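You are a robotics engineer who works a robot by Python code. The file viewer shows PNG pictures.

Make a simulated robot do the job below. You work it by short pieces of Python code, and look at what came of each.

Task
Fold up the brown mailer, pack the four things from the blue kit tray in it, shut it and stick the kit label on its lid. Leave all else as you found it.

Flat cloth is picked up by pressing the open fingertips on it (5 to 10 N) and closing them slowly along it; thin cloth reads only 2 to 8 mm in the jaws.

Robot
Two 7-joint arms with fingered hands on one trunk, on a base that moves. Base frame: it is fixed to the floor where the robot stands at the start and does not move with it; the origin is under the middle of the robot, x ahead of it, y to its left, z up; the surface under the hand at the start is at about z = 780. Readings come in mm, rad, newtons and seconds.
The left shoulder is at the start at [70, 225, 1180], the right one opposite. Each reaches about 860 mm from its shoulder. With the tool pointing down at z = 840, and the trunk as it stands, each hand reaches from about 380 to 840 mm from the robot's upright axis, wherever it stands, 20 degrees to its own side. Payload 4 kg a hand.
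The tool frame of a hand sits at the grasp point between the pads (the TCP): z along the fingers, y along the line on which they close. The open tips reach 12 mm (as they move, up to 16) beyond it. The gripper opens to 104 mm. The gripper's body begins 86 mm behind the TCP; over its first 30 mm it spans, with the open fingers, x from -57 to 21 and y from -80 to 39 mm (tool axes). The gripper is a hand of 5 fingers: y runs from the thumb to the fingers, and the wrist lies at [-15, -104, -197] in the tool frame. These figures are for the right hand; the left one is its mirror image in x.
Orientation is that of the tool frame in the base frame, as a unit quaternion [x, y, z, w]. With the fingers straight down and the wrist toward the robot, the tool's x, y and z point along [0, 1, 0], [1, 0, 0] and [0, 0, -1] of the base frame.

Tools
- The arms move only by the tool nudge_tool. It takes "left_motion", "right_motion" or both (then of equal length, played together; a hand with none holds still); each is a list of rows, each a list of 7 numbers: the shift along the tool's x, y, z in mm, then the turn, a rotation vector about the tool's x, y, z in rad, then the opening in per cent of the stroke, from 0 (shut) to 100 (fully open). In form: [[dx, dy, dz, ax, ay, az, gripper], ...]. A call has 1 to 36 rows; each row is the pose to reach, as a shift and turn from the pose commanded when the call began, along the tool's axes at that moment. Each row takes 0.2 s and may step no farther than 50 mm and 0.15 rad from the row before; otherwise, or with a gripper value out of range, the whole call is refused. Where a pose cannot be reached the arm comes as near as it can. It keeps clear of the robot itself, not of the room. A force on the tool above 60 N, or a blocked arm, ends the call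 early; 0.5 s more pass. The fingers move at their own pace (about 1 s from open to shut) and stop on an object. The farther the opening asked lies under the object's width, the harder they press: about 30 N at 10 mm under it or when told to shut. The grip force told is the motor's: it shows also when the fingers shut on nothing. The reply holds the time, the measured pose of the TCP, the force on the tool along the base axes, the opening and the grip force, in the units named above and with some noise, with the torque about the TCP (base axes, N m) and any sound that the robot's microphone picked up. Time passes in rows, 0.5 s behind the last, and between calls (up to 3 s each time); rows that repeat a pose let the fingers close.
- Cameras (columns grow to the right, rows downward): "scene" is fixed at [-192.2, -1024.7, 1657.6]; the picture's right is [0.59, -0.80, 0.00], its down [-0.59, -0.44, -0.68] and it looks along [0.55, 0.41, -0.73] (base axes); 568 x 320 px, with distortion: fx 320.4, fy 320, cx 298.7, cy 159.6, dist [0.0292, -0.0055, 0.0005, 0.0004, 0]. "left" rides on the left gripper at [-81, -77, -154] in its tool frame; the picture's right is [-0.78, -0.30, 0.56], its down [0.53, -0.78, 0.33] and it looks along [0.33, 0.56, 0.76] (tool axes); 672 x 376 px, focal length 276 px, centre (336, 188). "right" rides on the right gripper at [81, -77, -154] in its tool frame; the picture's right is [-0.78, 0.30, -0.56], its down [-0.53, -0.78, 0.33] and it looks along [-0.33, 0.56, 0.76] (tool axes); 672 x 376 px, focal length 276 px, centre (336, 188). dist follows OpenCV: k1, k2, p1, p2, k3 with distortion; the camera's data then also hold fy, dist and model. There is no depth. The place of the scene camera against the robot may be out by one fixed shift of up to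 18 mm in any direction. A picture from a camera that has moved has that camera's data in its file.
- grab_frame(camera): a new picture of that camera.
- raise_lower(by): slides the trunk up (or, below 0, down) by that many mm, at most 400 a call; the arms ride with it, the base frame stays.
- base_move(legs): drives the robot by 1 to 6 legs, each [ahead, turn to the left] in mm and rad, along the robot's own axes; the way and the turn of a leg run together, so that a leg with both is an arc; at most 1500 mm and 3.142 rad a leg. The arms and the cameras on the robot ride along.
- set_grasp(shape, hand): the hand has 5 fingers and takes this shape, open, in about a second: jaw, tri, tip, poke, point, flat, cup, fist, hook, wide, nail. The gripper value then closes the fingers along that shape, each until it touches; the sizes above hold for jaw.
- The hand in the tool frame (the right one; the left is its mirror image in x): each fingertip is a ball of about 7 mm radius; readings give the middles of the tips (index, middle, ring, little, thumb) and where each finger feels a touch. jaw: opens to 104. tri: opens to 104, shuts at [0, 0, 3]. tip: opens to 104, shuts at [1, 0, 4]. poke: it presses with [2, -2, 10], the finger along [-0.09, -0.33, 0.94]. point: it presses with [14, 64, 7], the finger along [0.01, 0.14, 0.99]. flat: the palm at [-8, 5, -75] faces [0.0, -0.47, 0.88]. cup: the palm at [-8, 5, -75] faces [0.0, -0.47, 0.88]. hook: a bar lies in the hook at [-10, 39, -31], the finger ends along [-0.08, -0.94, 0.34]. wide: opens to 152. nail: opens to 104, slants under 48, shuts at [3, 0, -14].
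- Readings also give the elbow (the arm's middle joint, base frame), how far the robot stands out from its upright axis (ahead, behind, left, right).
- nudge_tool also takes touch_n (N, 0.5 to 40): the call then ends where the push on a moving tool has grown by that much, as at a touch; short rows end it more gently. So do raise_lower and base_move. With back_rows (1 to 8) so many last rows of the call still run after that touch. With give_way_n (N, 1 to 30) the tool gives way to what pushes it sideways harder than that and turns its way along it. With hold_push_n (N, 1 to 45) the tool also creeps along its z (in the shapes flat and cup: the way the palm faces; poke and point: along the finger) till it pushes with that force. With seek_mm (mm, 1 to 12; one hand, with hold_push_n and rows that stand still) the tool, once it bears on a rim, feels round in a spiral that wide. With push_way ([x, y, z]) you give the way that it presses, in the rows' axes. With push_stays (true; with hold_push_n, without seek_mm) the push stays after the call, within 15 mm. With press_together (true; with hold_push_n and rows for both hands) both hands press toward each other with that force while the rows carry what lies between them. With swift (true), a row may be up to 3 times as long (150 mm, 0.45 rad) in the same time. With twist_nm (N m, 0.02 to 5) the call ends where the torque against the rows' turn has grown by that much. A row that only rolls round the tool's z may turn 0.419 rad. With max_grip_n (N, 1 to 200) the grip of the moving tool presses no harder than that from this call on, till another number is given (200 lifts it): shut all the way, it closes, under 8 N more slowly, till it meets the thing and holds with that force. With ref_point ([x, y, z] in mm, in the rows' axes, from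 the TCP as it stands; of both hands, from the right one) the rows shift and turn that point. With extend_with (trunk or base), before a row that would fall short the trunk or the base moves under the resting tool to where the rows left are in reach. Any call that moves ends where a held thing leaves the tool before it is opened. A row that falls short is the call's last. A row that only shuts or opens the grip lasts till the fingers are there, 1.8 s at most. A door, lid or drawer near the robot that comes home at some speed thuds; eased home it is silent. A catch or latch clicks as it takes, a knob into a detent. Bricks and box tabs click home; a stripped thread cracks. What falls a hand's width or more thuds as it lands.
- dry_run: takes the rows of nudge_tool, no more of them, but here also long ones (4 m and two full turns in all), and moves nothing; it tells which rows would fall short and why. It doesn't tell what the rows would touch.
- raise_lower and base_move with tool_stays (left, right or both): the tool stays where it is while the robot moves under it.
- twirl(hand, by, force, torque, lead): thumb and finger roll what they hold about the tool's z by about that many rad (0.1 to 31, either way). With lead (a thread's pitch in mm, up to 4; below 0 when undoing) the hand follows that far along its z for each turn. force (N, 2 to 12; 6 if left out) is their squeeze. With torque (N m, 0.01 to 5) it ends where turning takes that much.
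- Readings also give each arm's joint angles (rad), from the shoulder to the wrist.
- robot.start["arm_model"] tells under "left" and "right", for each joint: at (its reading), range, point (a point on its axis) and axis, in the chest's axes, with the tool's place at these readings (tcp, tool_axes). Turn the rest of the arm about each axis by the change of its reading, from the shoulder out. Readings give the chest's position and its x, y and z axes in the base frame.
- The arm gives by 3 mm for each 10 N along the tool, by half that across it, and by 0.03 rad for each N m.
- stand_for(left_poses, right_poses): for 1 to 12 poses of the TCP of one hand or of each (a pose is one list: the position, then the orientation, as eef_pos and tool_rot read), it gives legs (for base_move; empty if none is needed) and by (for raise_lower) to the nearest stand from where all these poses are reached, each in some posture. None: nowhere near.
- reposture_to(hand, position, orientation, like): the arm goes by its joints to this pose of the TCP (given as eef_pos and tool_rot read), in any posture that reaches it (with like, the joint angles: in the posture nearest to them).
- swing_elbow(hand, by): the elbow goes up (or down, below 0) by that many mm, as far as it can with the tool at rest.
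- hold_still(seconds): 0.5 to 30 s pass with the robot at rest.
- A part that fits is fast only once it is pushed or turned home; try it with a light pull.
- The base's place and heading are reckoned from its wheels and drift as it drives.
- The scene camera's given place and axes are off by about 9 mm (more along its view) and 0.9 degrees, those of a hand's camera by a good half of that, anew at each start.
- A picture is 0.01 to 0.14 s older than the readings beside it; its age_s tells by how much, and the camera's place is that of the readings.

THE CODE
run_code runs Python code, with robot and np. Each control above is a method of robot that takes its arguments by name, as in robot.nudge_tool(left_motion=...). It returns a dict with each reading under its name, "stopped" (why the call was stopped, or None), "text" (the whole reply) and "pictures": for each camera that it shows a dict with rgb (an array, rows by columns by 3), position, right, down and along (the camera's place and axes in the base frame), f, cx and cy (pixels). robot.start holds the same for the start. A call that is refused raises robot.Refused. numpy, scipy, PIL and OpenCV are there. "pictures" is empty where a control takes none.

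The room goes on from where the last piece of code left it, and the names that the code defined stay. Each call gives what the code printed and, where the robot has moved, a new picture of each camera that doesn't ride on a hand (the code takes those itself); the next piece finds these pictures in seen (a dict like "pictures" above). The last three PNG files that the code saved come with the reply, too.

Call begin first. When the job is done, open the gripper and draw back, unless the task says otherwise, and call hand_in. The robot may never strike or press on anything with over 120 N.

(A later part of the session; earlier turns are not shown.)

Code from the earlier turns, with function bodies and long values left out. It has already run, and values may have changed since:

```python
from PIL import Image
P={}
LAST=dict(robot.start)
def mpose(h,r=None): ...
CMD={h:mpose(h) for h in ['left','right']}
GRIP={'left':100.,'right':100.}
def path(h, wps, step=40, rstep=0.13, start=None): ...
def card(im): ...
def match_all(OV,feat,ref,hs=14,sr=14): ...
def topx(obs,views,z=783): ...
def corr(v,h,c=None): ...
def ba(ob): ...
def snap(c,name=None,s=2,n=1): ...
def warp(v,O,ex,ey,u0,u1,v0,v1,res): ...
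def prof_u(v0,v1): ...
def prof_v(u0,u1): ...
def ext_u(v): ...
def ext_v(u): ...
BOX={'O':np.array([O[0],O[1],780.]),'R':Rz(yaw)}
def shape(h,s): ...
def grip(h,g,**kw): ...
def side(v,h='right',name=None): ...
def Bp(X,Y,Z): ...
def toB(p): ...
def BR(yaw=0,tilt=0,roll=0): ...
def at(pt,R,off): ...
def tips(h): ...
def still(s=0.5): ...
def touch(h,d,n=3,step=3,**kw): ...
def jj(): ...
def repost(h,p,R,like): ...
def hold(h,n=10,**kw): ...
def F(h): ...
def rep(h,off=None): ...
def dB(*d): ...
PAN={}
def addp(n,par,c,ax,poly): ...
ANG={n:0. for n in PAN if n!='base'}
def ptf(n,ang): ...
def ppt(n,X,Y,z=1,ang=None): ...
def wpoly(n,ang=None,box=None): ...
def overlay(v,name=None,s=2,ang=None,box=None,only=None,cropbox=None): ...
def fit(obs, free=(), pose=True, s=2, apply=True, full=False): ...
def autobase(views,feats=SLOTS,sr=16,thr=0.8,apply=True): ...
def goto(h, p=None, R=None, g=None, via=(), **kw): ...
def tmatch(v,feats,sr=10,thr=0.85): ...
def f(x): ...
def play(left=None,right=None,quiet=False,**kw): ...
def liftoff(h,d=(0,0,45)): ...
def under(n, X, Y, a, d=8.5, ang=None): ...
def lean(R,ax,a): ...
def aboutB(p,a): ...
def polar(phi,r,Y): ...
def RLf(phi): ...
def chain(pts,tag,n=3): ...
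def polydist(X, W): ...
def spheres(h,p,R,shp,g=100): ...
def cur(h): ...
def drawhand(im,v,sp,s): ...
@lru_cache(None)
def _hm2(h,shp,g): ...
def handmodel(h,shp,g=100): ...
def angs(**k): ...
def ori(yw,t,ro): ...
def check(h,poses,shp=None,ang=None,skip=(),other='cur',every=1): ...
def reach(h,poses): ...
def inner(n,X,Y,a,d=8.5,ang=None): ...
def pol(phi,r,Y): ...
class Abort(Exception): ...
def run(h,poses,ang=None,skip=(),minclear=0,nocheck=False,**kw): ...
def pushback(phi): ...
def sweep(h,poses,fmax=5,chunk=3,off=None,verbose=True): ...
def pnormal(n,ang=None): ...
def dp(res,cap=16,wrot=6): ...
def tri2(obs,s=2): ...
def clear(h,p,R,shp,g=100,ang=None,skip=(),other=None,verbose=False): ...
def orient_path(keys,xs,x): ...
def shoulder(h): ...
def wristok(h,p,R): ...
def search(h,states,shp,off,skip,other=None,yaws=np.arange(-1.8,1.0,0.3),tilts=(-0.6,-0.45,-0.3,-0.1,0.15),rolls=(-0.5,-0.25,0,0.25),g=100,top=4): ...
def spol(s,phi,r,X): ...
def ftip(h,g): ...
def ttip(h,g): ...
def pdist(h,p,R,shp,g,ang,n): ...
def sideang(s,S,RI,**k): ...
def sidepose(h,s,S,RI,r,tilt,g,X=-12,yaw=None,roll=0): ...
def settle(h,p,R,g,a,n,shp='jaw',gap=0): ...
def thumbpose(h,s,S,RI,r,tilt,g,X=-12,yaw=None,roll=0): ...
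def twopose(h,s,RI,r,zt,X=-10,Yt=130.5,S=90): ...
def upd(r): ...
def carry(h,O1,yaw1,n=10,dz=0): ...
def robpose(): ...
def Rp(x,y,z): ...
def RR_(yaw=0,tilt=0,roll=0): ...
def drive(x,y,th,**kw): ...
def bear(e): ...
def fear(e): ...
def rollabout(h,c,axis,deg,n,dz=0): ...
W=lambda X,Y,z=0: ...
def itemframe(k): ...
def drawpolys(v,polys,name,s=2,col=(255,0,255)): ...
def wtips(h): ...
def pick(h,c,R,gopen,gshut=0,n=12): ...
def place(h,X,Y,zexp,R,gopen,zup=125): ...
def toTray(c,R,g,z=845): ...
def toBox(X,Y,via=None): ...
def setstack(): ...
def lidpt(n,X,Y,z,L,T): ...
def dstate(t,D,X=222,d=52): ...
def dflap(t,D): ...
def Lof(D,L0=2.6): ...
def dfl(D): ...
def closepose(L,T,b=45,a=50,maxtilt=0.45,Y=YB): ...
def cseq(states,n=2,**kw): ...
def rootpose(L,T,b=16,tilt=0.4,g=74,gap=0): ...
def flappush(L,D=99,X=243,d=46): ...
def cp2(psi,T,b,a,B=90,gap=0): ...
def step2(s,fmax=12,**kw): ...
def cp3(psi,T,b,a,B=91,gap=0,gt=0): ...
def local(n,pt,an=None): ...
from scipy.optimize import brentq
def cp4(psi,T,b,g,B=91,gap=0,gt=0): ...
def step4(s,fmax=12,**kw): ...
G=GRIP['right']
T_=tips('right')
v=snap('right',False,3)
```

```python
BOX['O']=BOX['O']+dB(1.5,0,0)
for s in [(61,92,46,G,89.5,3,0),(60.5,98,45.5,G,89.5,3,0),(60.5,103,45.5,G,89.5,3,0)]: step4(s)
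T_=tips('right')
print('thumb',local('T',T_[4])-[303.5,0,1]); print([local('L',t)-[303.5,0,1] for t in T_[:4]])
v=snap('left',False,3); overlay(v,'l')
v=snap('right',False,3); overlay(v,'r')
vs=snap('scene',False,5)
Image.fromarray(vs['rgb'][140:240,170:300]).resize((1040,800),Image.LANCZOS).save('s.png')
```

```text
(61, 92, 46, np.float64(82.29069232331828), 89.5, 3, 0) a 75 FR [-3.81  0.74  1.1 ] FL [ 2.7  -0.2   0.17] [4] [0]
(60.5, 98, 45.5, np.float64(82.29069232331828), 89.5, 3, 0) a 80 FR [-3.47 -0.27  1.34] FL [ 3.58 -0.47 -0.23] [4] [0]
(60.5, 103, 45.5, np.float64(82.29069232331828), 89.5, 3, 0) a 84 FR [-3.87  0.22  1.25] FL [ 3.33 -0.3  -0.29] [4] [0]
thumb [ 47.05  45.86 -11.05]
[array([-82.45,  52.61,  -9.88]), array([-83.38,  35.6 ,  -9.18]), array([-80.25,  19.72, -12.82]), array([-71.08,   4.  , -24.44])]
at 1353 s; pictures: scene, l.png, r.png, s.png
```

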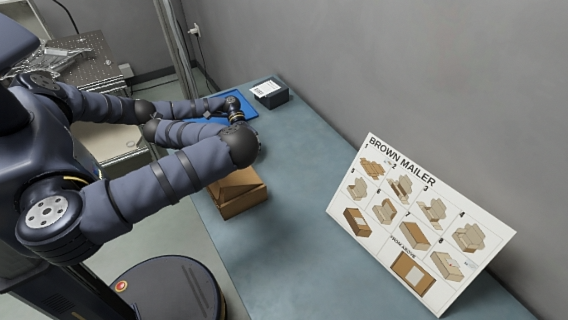

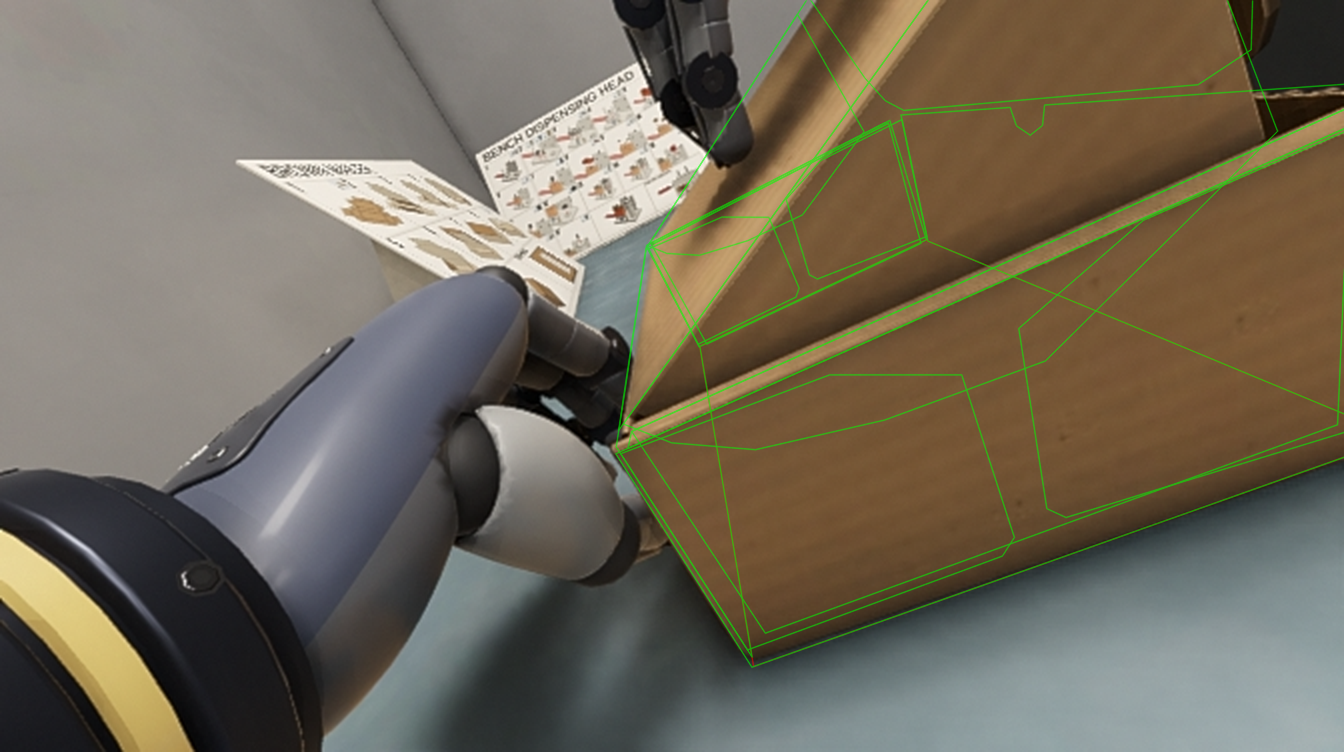

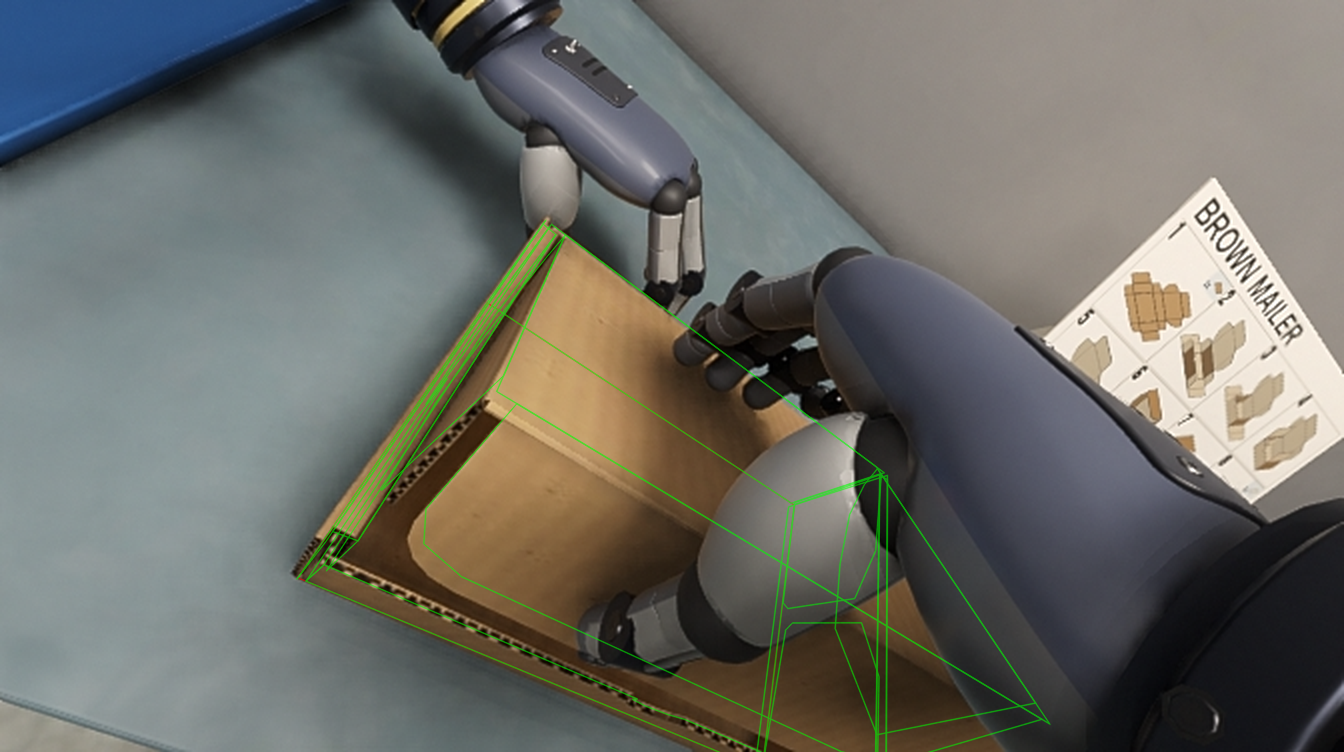

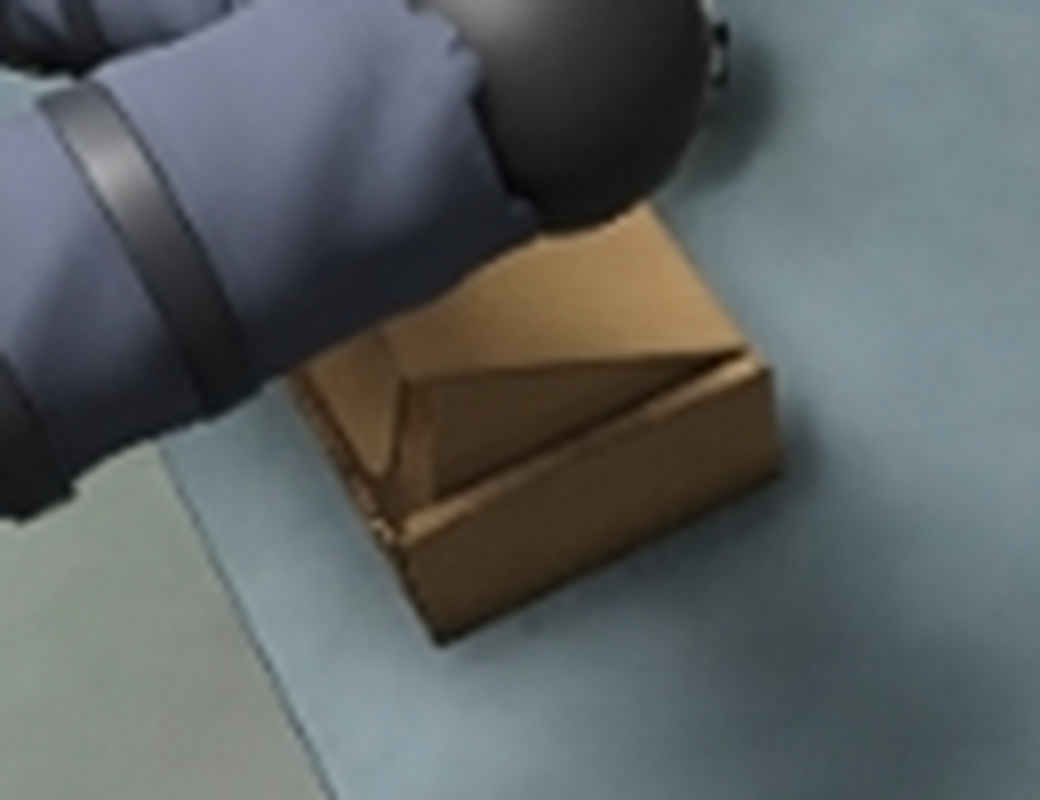

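```python
vr=P['right']; vl=P['left']
for L_,T_ in [(63,98)]:
    an=angs(L=L_,T=T_,B=89.5)
    overlay(vr,'r',s=4,ang=an,cropbox=(500,700,1700,1504)); overlay(vl,'l',ang=an)
    print(ppt('T',374,0,1,an),ppt('F',-153,50,1,an))
```

```text
[-79.32   0.    79.26] [-83.43  50.    76.27]
at 1353 s; pictures: r.png, l.png
```

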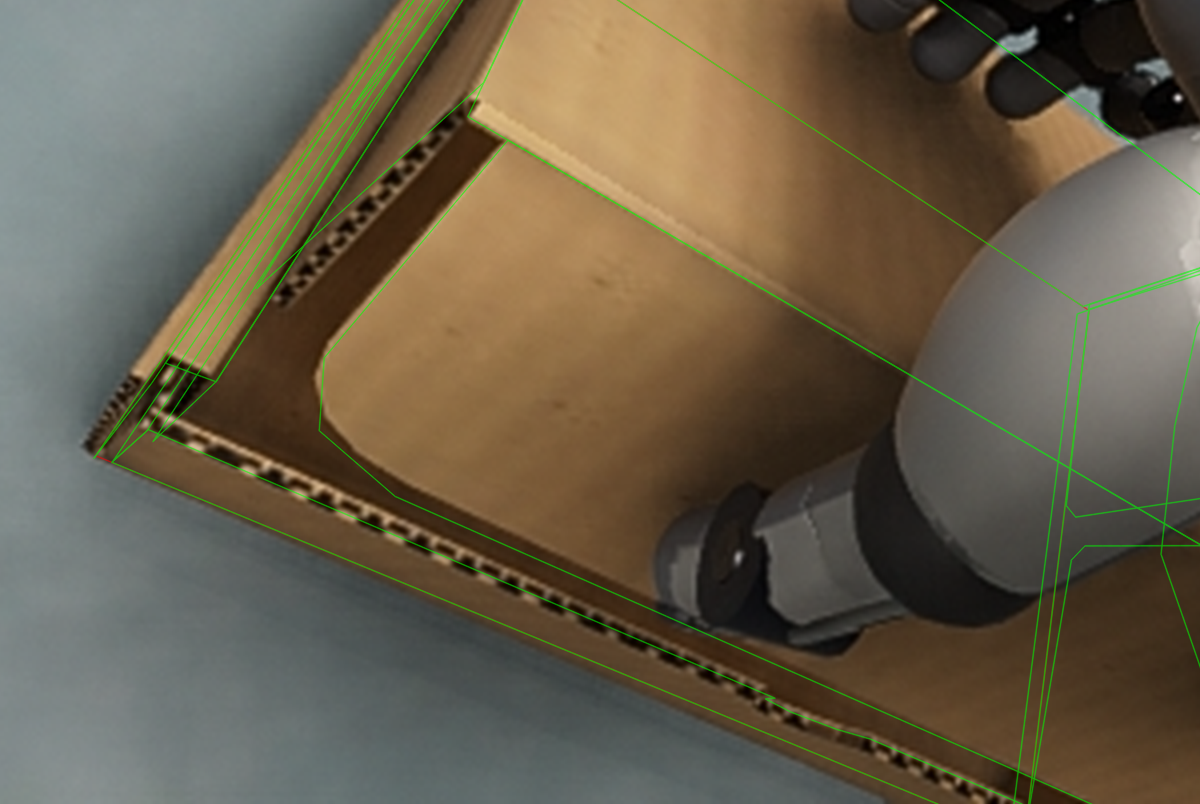

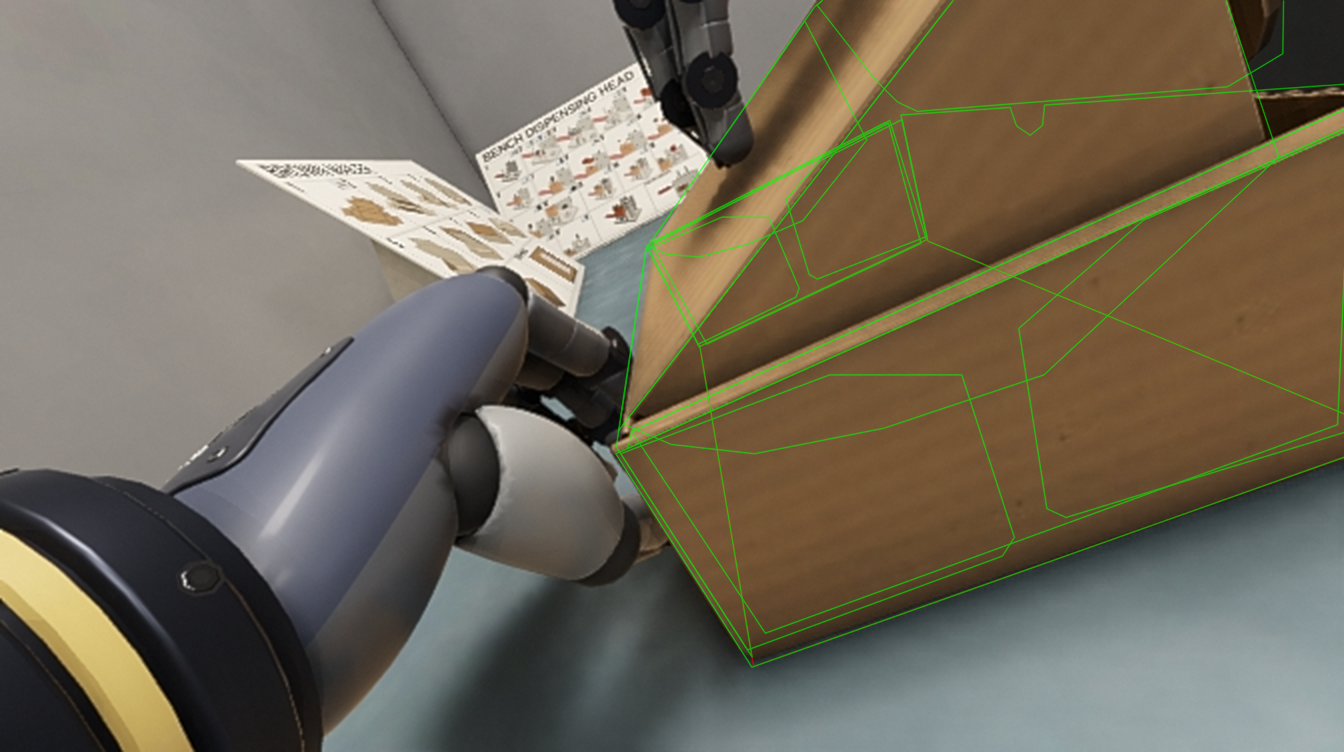

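```python
for s in [(60.5,105,45.5,G,89.5,3,0),(62.5,105,45.5,G,89.5,3,0),(64.5,105,45.5,G,89.5,3,0),(67,104.5,45.5,G,89.5,3,0)]: step4(s,fmax=8)
print(tips('right'))
an=angs(L=ANG['L']+2,T=ANG['T']-3.5)
v=snap('left',False,3); overlay(v,'l',ang=an)
v=snap('right',False,3); overlay(v,'r',ang=an)
vs=snap('scene',False,5)
Image.fromarray(vs['rgb'][140:240,170:300]).resize((1040,800),Image.LANCZOS).save('s.png')
```

```text
(60.5, 105, 45.5, np.float64(82.29069232331828), 89.5, 3, 0) a 86 FR [-3.31 -0.2   1.81] FL [ 3.92 -0.79 -0.22] [4] [0]
(62.5, 105, 45.5, np.float64(82.29069232331828), 89.5, 3, 0) a 86 FR [-3.08 -0.15  1.63] FL [ 3.46 -0.4  -0.09] [4] [0]
(64.5, 105, 45.5, np.float64(82.29069232331828), 89.5, 3, 0) a 86 FR [-3.2  -0.05  1.37] FL [3.19 0.07 0.68] [4] [0]
(67, 104.5, 45.5, np.float64(82.29069232331828), 89.5, 3, 0) a 86 FR [-2.74 -0.81  0.69] FL [2.79 0.22 0.41] [4] [0]
[[ 21.11  53.38 112.62]
 [ 21.69  36.38 111.54]
 [ 20.21  20.48 116.04]
 [ 16.28   4.7  130.25]
 [-77.09  46.8   91.3 ]]
at 1357 s; pictures: scene, l.png, r.png, s.png
```

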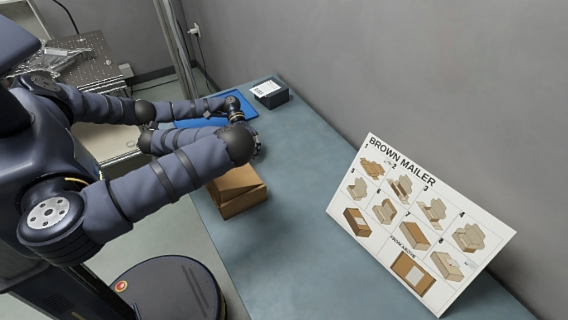

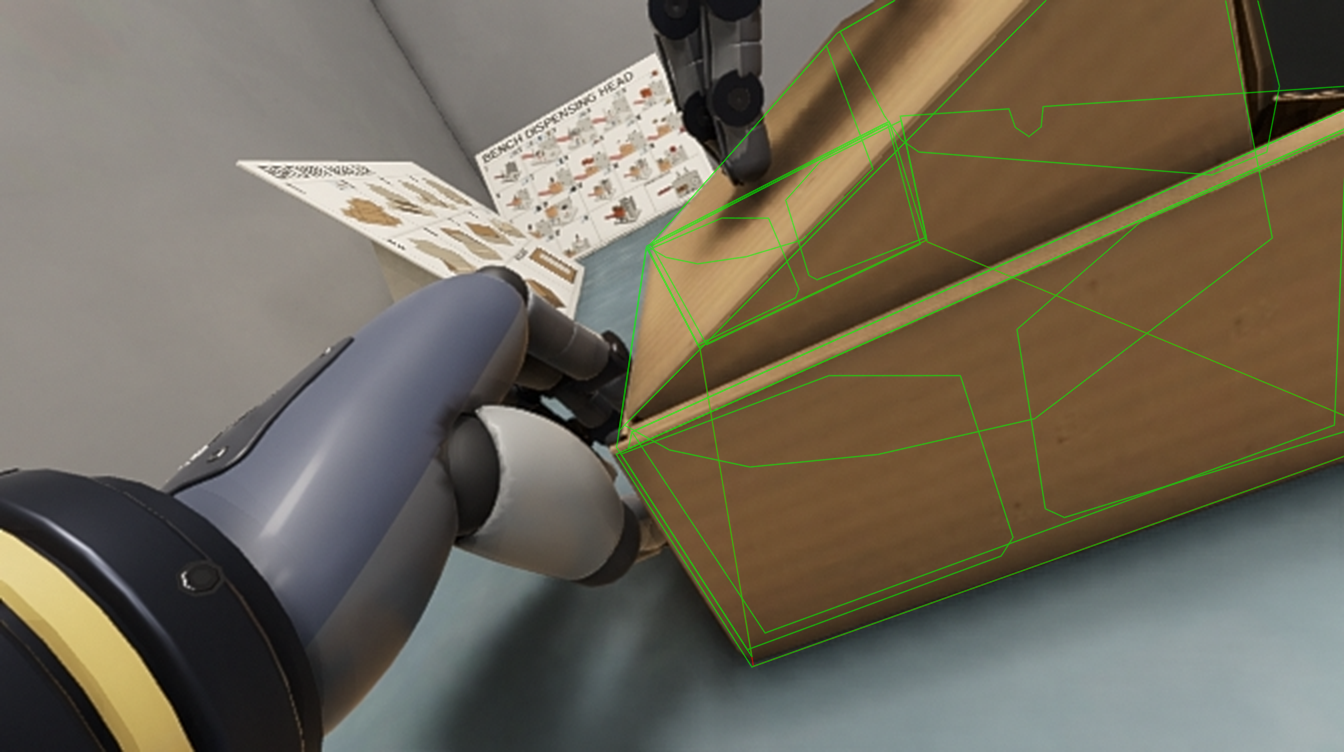

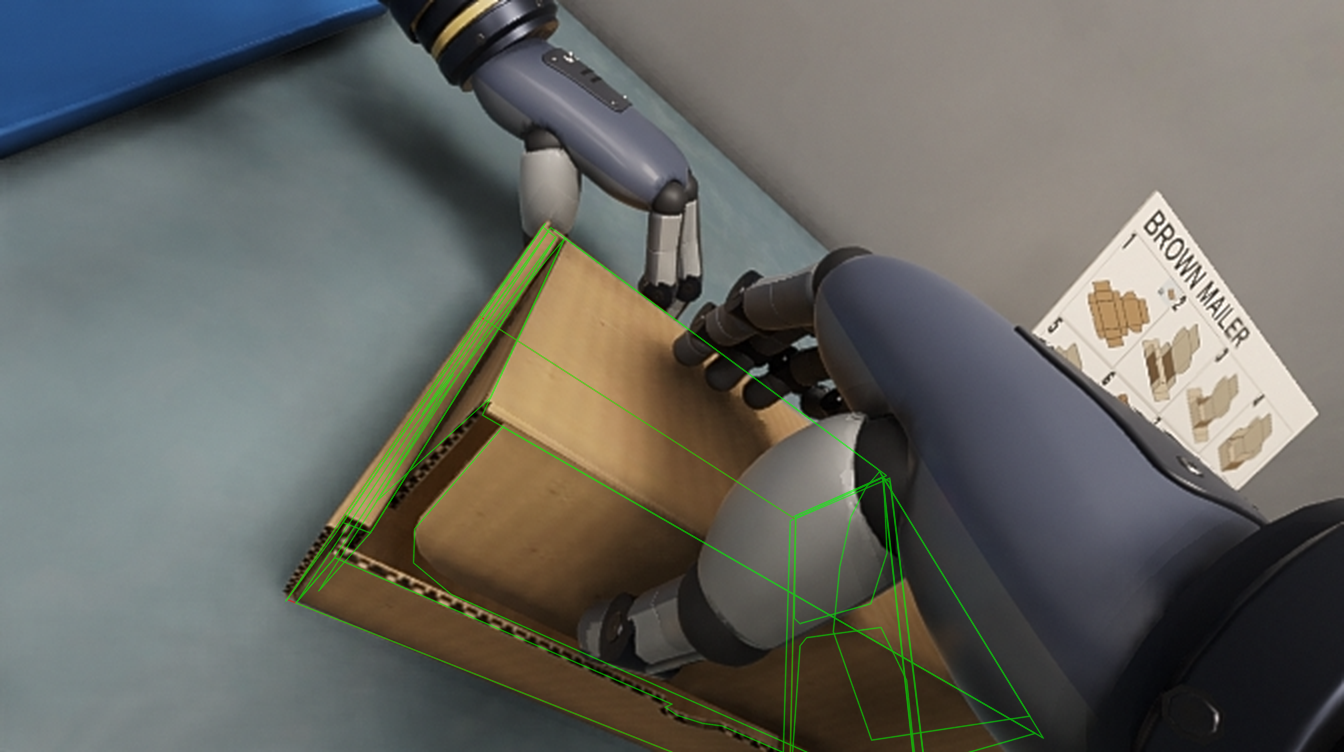

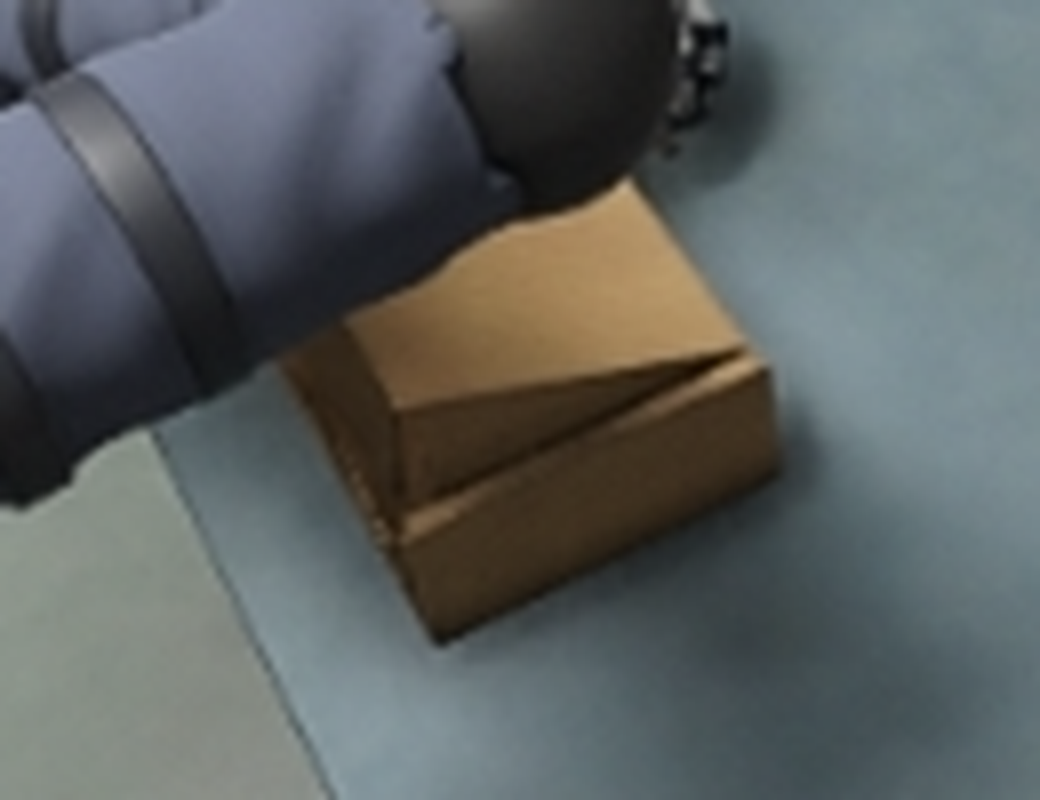

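```python
S=[(69,103,44,G,89.5,1,0),(70,100,41,G,90,0,2),(70.5,95,37,G,90,0,5),(71,93,30,G,90.5,0,12)]
for s in S:
    (p,R,g),an,a=cp4(*s); print(s,round(a),clear('right',p,R,'jaw',g,ang=an,other=cur('left'),verbose=True)[:3])
for s in S:
    try: step4(s,fmax=8)
    except Abort as e:
        if np.linalg.norm(F('right'))>8: raise
        step4(s,fmax=8)
print(tips('right'))
v=snap('left',False,3); overlay(v,'l')
v=snap('right',False,3); overlay(v,'r')
```

```text
(69, 103, 44, np.float64(82.29069232331828), 89.5, 1, 0) 86 [('T', -1, 'ttip'), ('L', 1, 'tip'), ('F', 5, 'ttip')]
(70, 100, 41, np.float64(82.29069232331828), 90, 0, 2) 84 [('L', 0, 'tip'), ('T', 1, 'ttip'), ('F', 5, 'ttip')]
(70.5, 95, 37, np.float64(82.29069232331828), 90, 0, 5) 79 [('L', 0, 'tip'), ('T', 4, 'ttip'), ('F', 10, 'ttip')]
(71, 93, 30, np.float64(82.29069232331828), 90.5, 0, 12) 74 [('L', 0, 'tip'), ('T', 11, 'ttip'), ('F', 19, 'ttip')]
(69, 103, 44, np.float64(82.29069232331828), 89.5, 1, 0) a 86 FR [-2.15 -0.23  1.27] FL [ 3.07  0.04 -0.23] [4] [0]
(70, 100, 41, np.float64(82.29069232331828), 90, 0, 2) a 84 FR [-1.52  0.94  1.71] FL [ 2.56 -0.31  0.29] [0, 1, 4] [0]
(70.5, 95, 37, np.float64(82.29069232331828), 90, 0, 5) a 79 FR [ 1.01 -0.58  2.43] FL [-0.1  -0.03 -0.05] [0, 1] []
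(71, 93, 30, np.float64(82.29069232331828), 90.5, 0, 12) a 74 FR [0.27 0.04 0.96] FL [-0.36 -0.42  0.31] [1] []
[[  6.17  51.43 109.38]
 [  6.25  36.03 108.49]
 [  6.69  19.13 112.84]
 [  4.65   3.33 127.42]
 [-93.48  45.39 101.1 ]]
at 1362 s; pictures: scene, l.png, r.png
```

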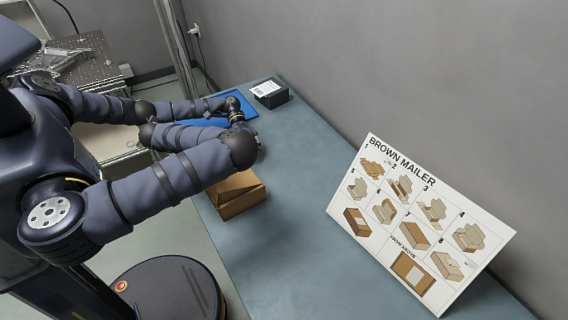

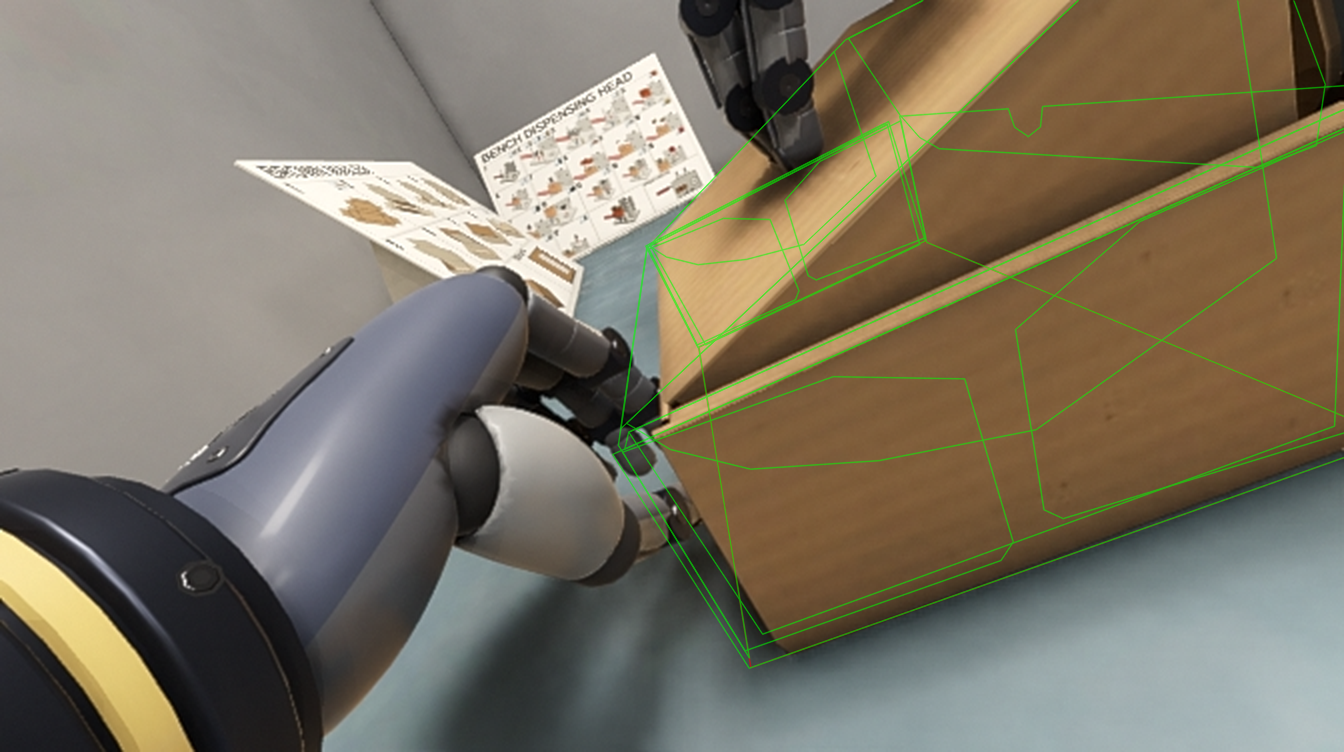

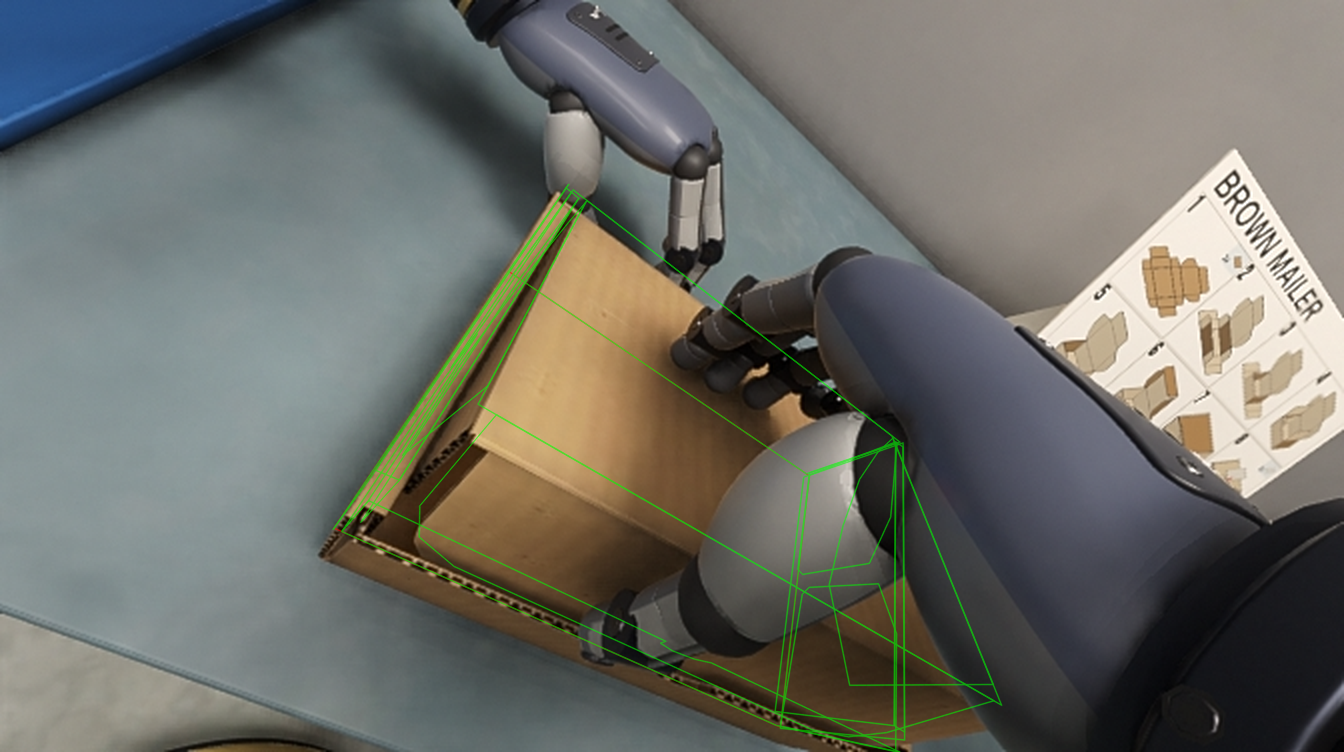

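```python
print(PAN['Sl']['poly'],PAN['base']['poly'])
vr=P['right']; vl=P['left']
obs=[(vl,'Sl',77.5,PAN['Sl']['poly'][:,1].max(),652,432),(vl,'base',77.5,PAN['base']['poly'][:,1].max(),790,652),
     (vr,'Sl',77.5,PAN['Sl']['poly'][:,1].max(),557,194),(vr,'L',303.5,110,472,440),(vr,'base',-77.5,PAN['base']['poly'][:,1].max(),324,557),
     (vr,'F',(-153,117),(-153,-117),500,600),(vr,'F',(-153,117),(-153,-117),800,724),(vr,'L',(303.5,110),(303.5,-110),690,556)]
ANG.update(B=91.3)
fit(obs,free=('L','F'))
overlay(vr,'r'); overlay(vl,'l')
print(BOX['O'])
e0=np.array([52.8,-480.5,780]); ed=np.array([0.394,0.919,0]); en=np.array([0.919,-0.394,0])
print([(Bp(-77.5,y,0)-e0)@en for y in(-120,120)])
```

```text
[[-78.  120.5   1. ]
 [-78.  195.5   1. ]
 [ 78.  195.5   1. ]
 [ 78.  120.5   1. ]] [[ -77.5 -120.5    1. ]
 [ -77.5  120.5    1. ]
 [  77.5  120.5    1. ]
 [  77.5 -120.5    1. ]]
d [-8.04  1.48  1.92  0.    0.   -0.  ] yaw -19.9 {'L': np.float64(68.6), 'F': np.float64(85.6)} res [ 2.32  1.07 -1.81  1.18  1.16  1.51 -0.08  0.31  0.14 -0.22  0.4  -0.55  0.39]
[ 214.39 -416.83  780.  ]
[np.float64(53.00275106629312), np.float64(39.10185527276477)]
at 1362 s; pictures: r.png, l.png
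```

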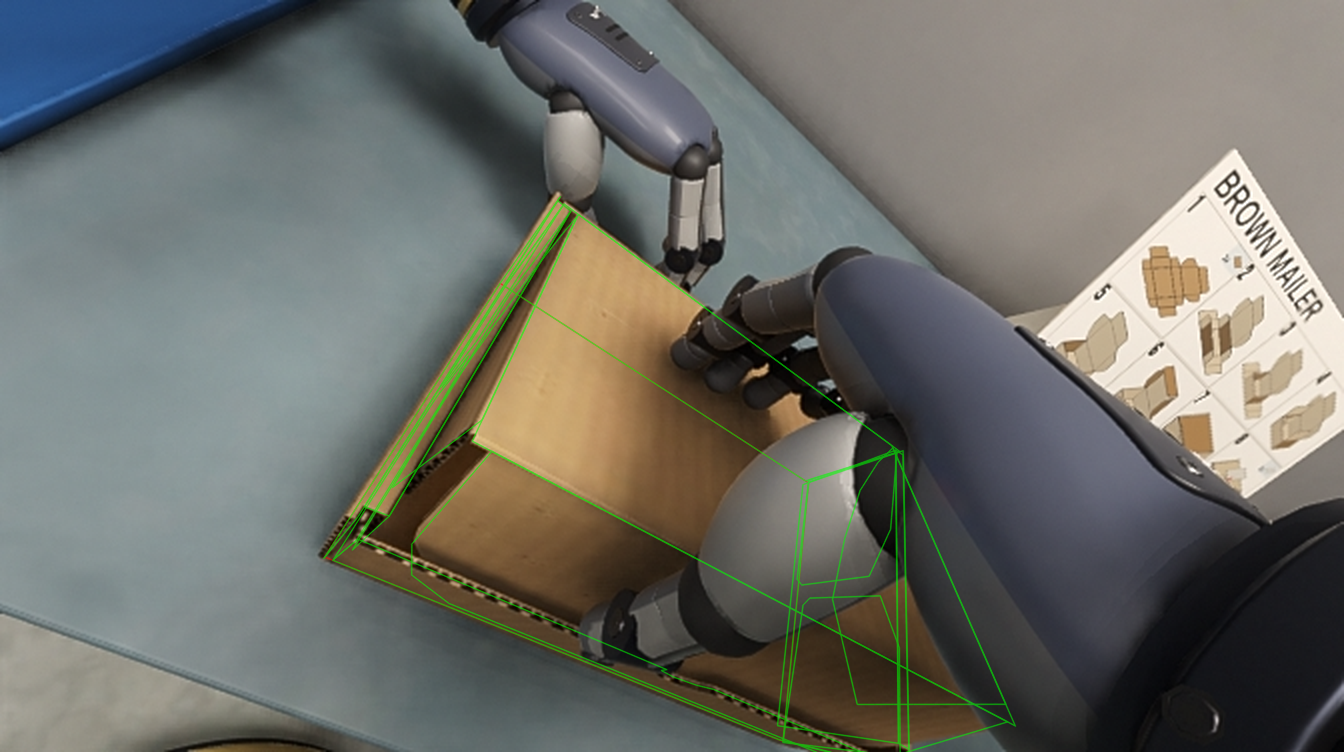

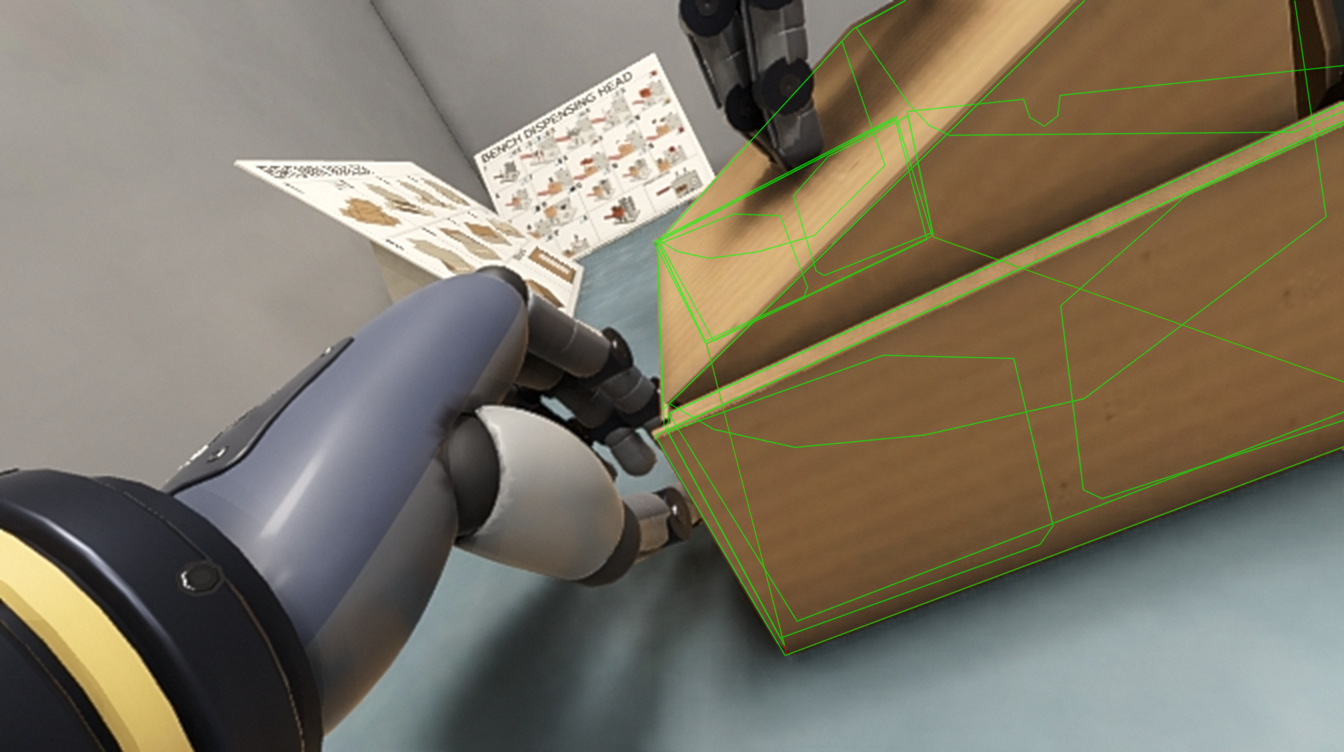

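```python
p,R=CMD['right']; off=ftip('right',G)
loc=local('L',toB(p+R@off)); print(loc)
def lidpose(psi,X,Y,tilt,g,z=-7.5,h='right',yaw=0,roll=0):
    an=angs(L=psi+90-ANG['B'],T=90); R=BR(yaw,tilt,roll)
    return (at(Bp(*ppt('L',X,Y,z,an)),R,ftip(h,g)),R,g),an
seq=[lidpose(ps,loc[0],loc[1],t,G,z=loc[2]) for ps,t in zip(np.linspace(70,86,9),np.linspace(-0.05,0.2,9))]
print(check('right',[s[0] for s in seq],ang=[s[1] for s in seq],skip=[('tip','L')]))
print([round(wristok('right',*s[0][:2])) for s in seq])
sweep('right',[s[0] for s in seq],fmax=12,chunk=2,off=off)
ANG.update(L=seq[-1][1]['L'],T=90)
v=snap('left',False,3); overlay(v,'l')
v=snap('right',False,3); overlay(v,'r')
```

```text
[220.75  43.71  -9.4 ]
(1, 0, ('T', 1, 'ttip'))
[101, 104, 106, 109, 113, 116, 120, 124, 128]
[[0.5, -0.4, 4.6], [0.7, -0.3, 3.6], [2.2, 0.2, 2.8], [1.4, 0.2, 3.5], [2.2, -0.7, 3.6]]
right pt [ 9.1  44.78 92.94] F [ 2.16 -0.7   3.63] touch [None, [-7.0, 49.8, 11.4], None, None, None]
at 1367 s; pictures: scene, l.png, r.png
```

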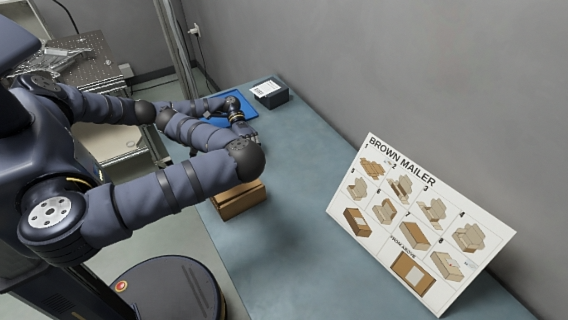

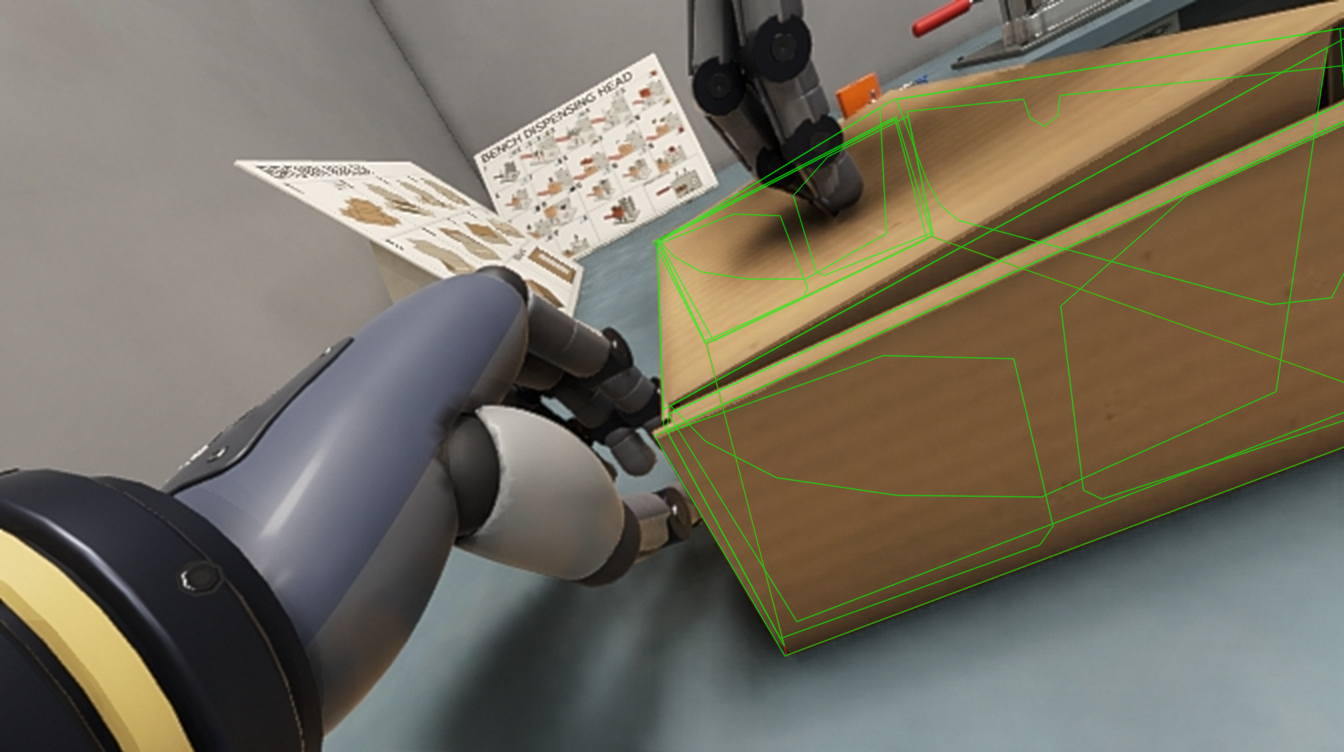

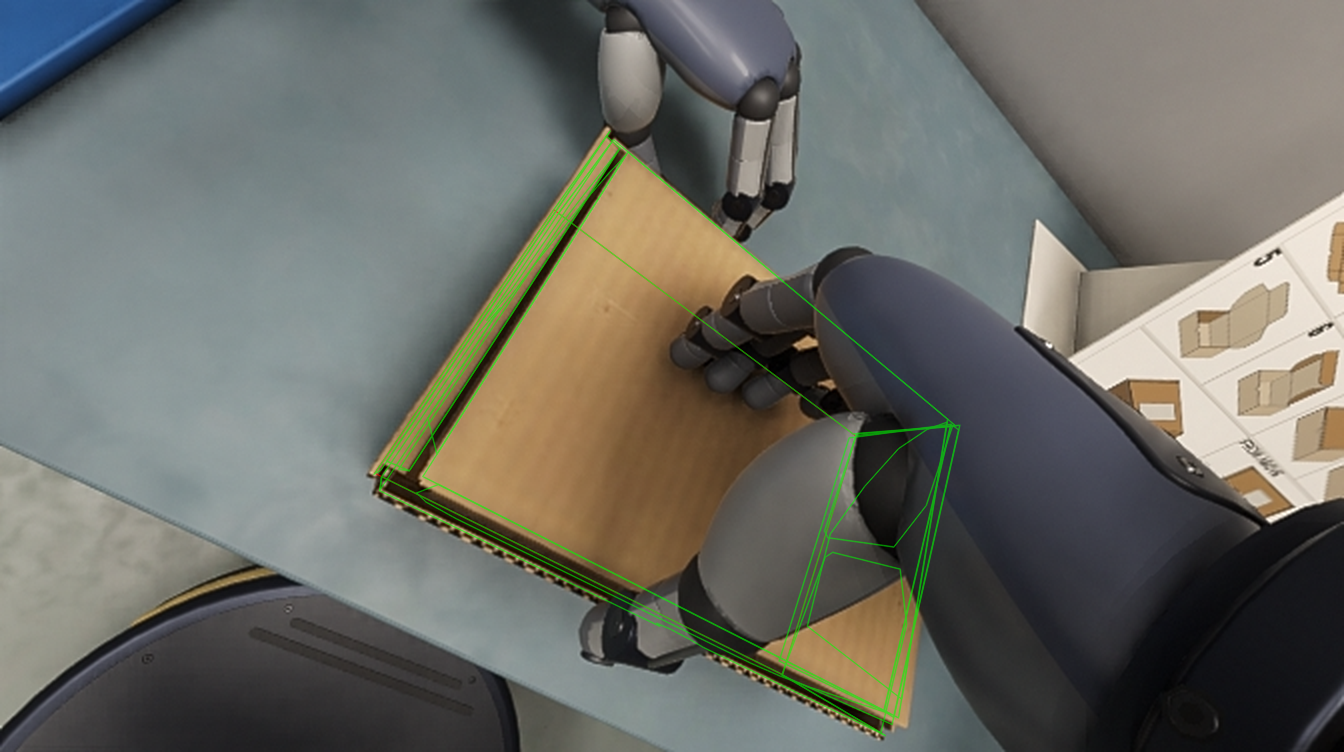

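```python
for i in range(8):
    p,R=CMD['right']; q=p+dB(0,0,-1.8)
    r=play(right=[(q,R,G)]*3); f=F('right'); print(toB(mpose('right')[0]+R@off).round(1),f,r.get('sound'))
    if f[2]>11 or r['bad']: break
v=snap('left','l',2,3)
v=snap('right','r',2,3)
```

```text
[ 9.5 43.8 88.9] [0.43 0.95 2.96] None
[ 8.4 45.  87.1] [-0.13  0.32  3.16] None
[ 8.6 44.5 86.1] [-0.78 -0.03  2.83] None
[ 7.9 44.5 83.3] [-0.45  0.35  1.51] None
[ 8.9 44.5 83.4] [ 0.39 -0.48  4.68] None
[10.3 43.2 83.2] [-0.85 -0.62  8.12] None
[10.3 43.1 83.2] [ 0.02 -0.57 10.55] None
[10.2 43.7 82.7] [-0.43 -1.58 13.79] None
at 1374 s; pictures: scene, l.png, r.png
```

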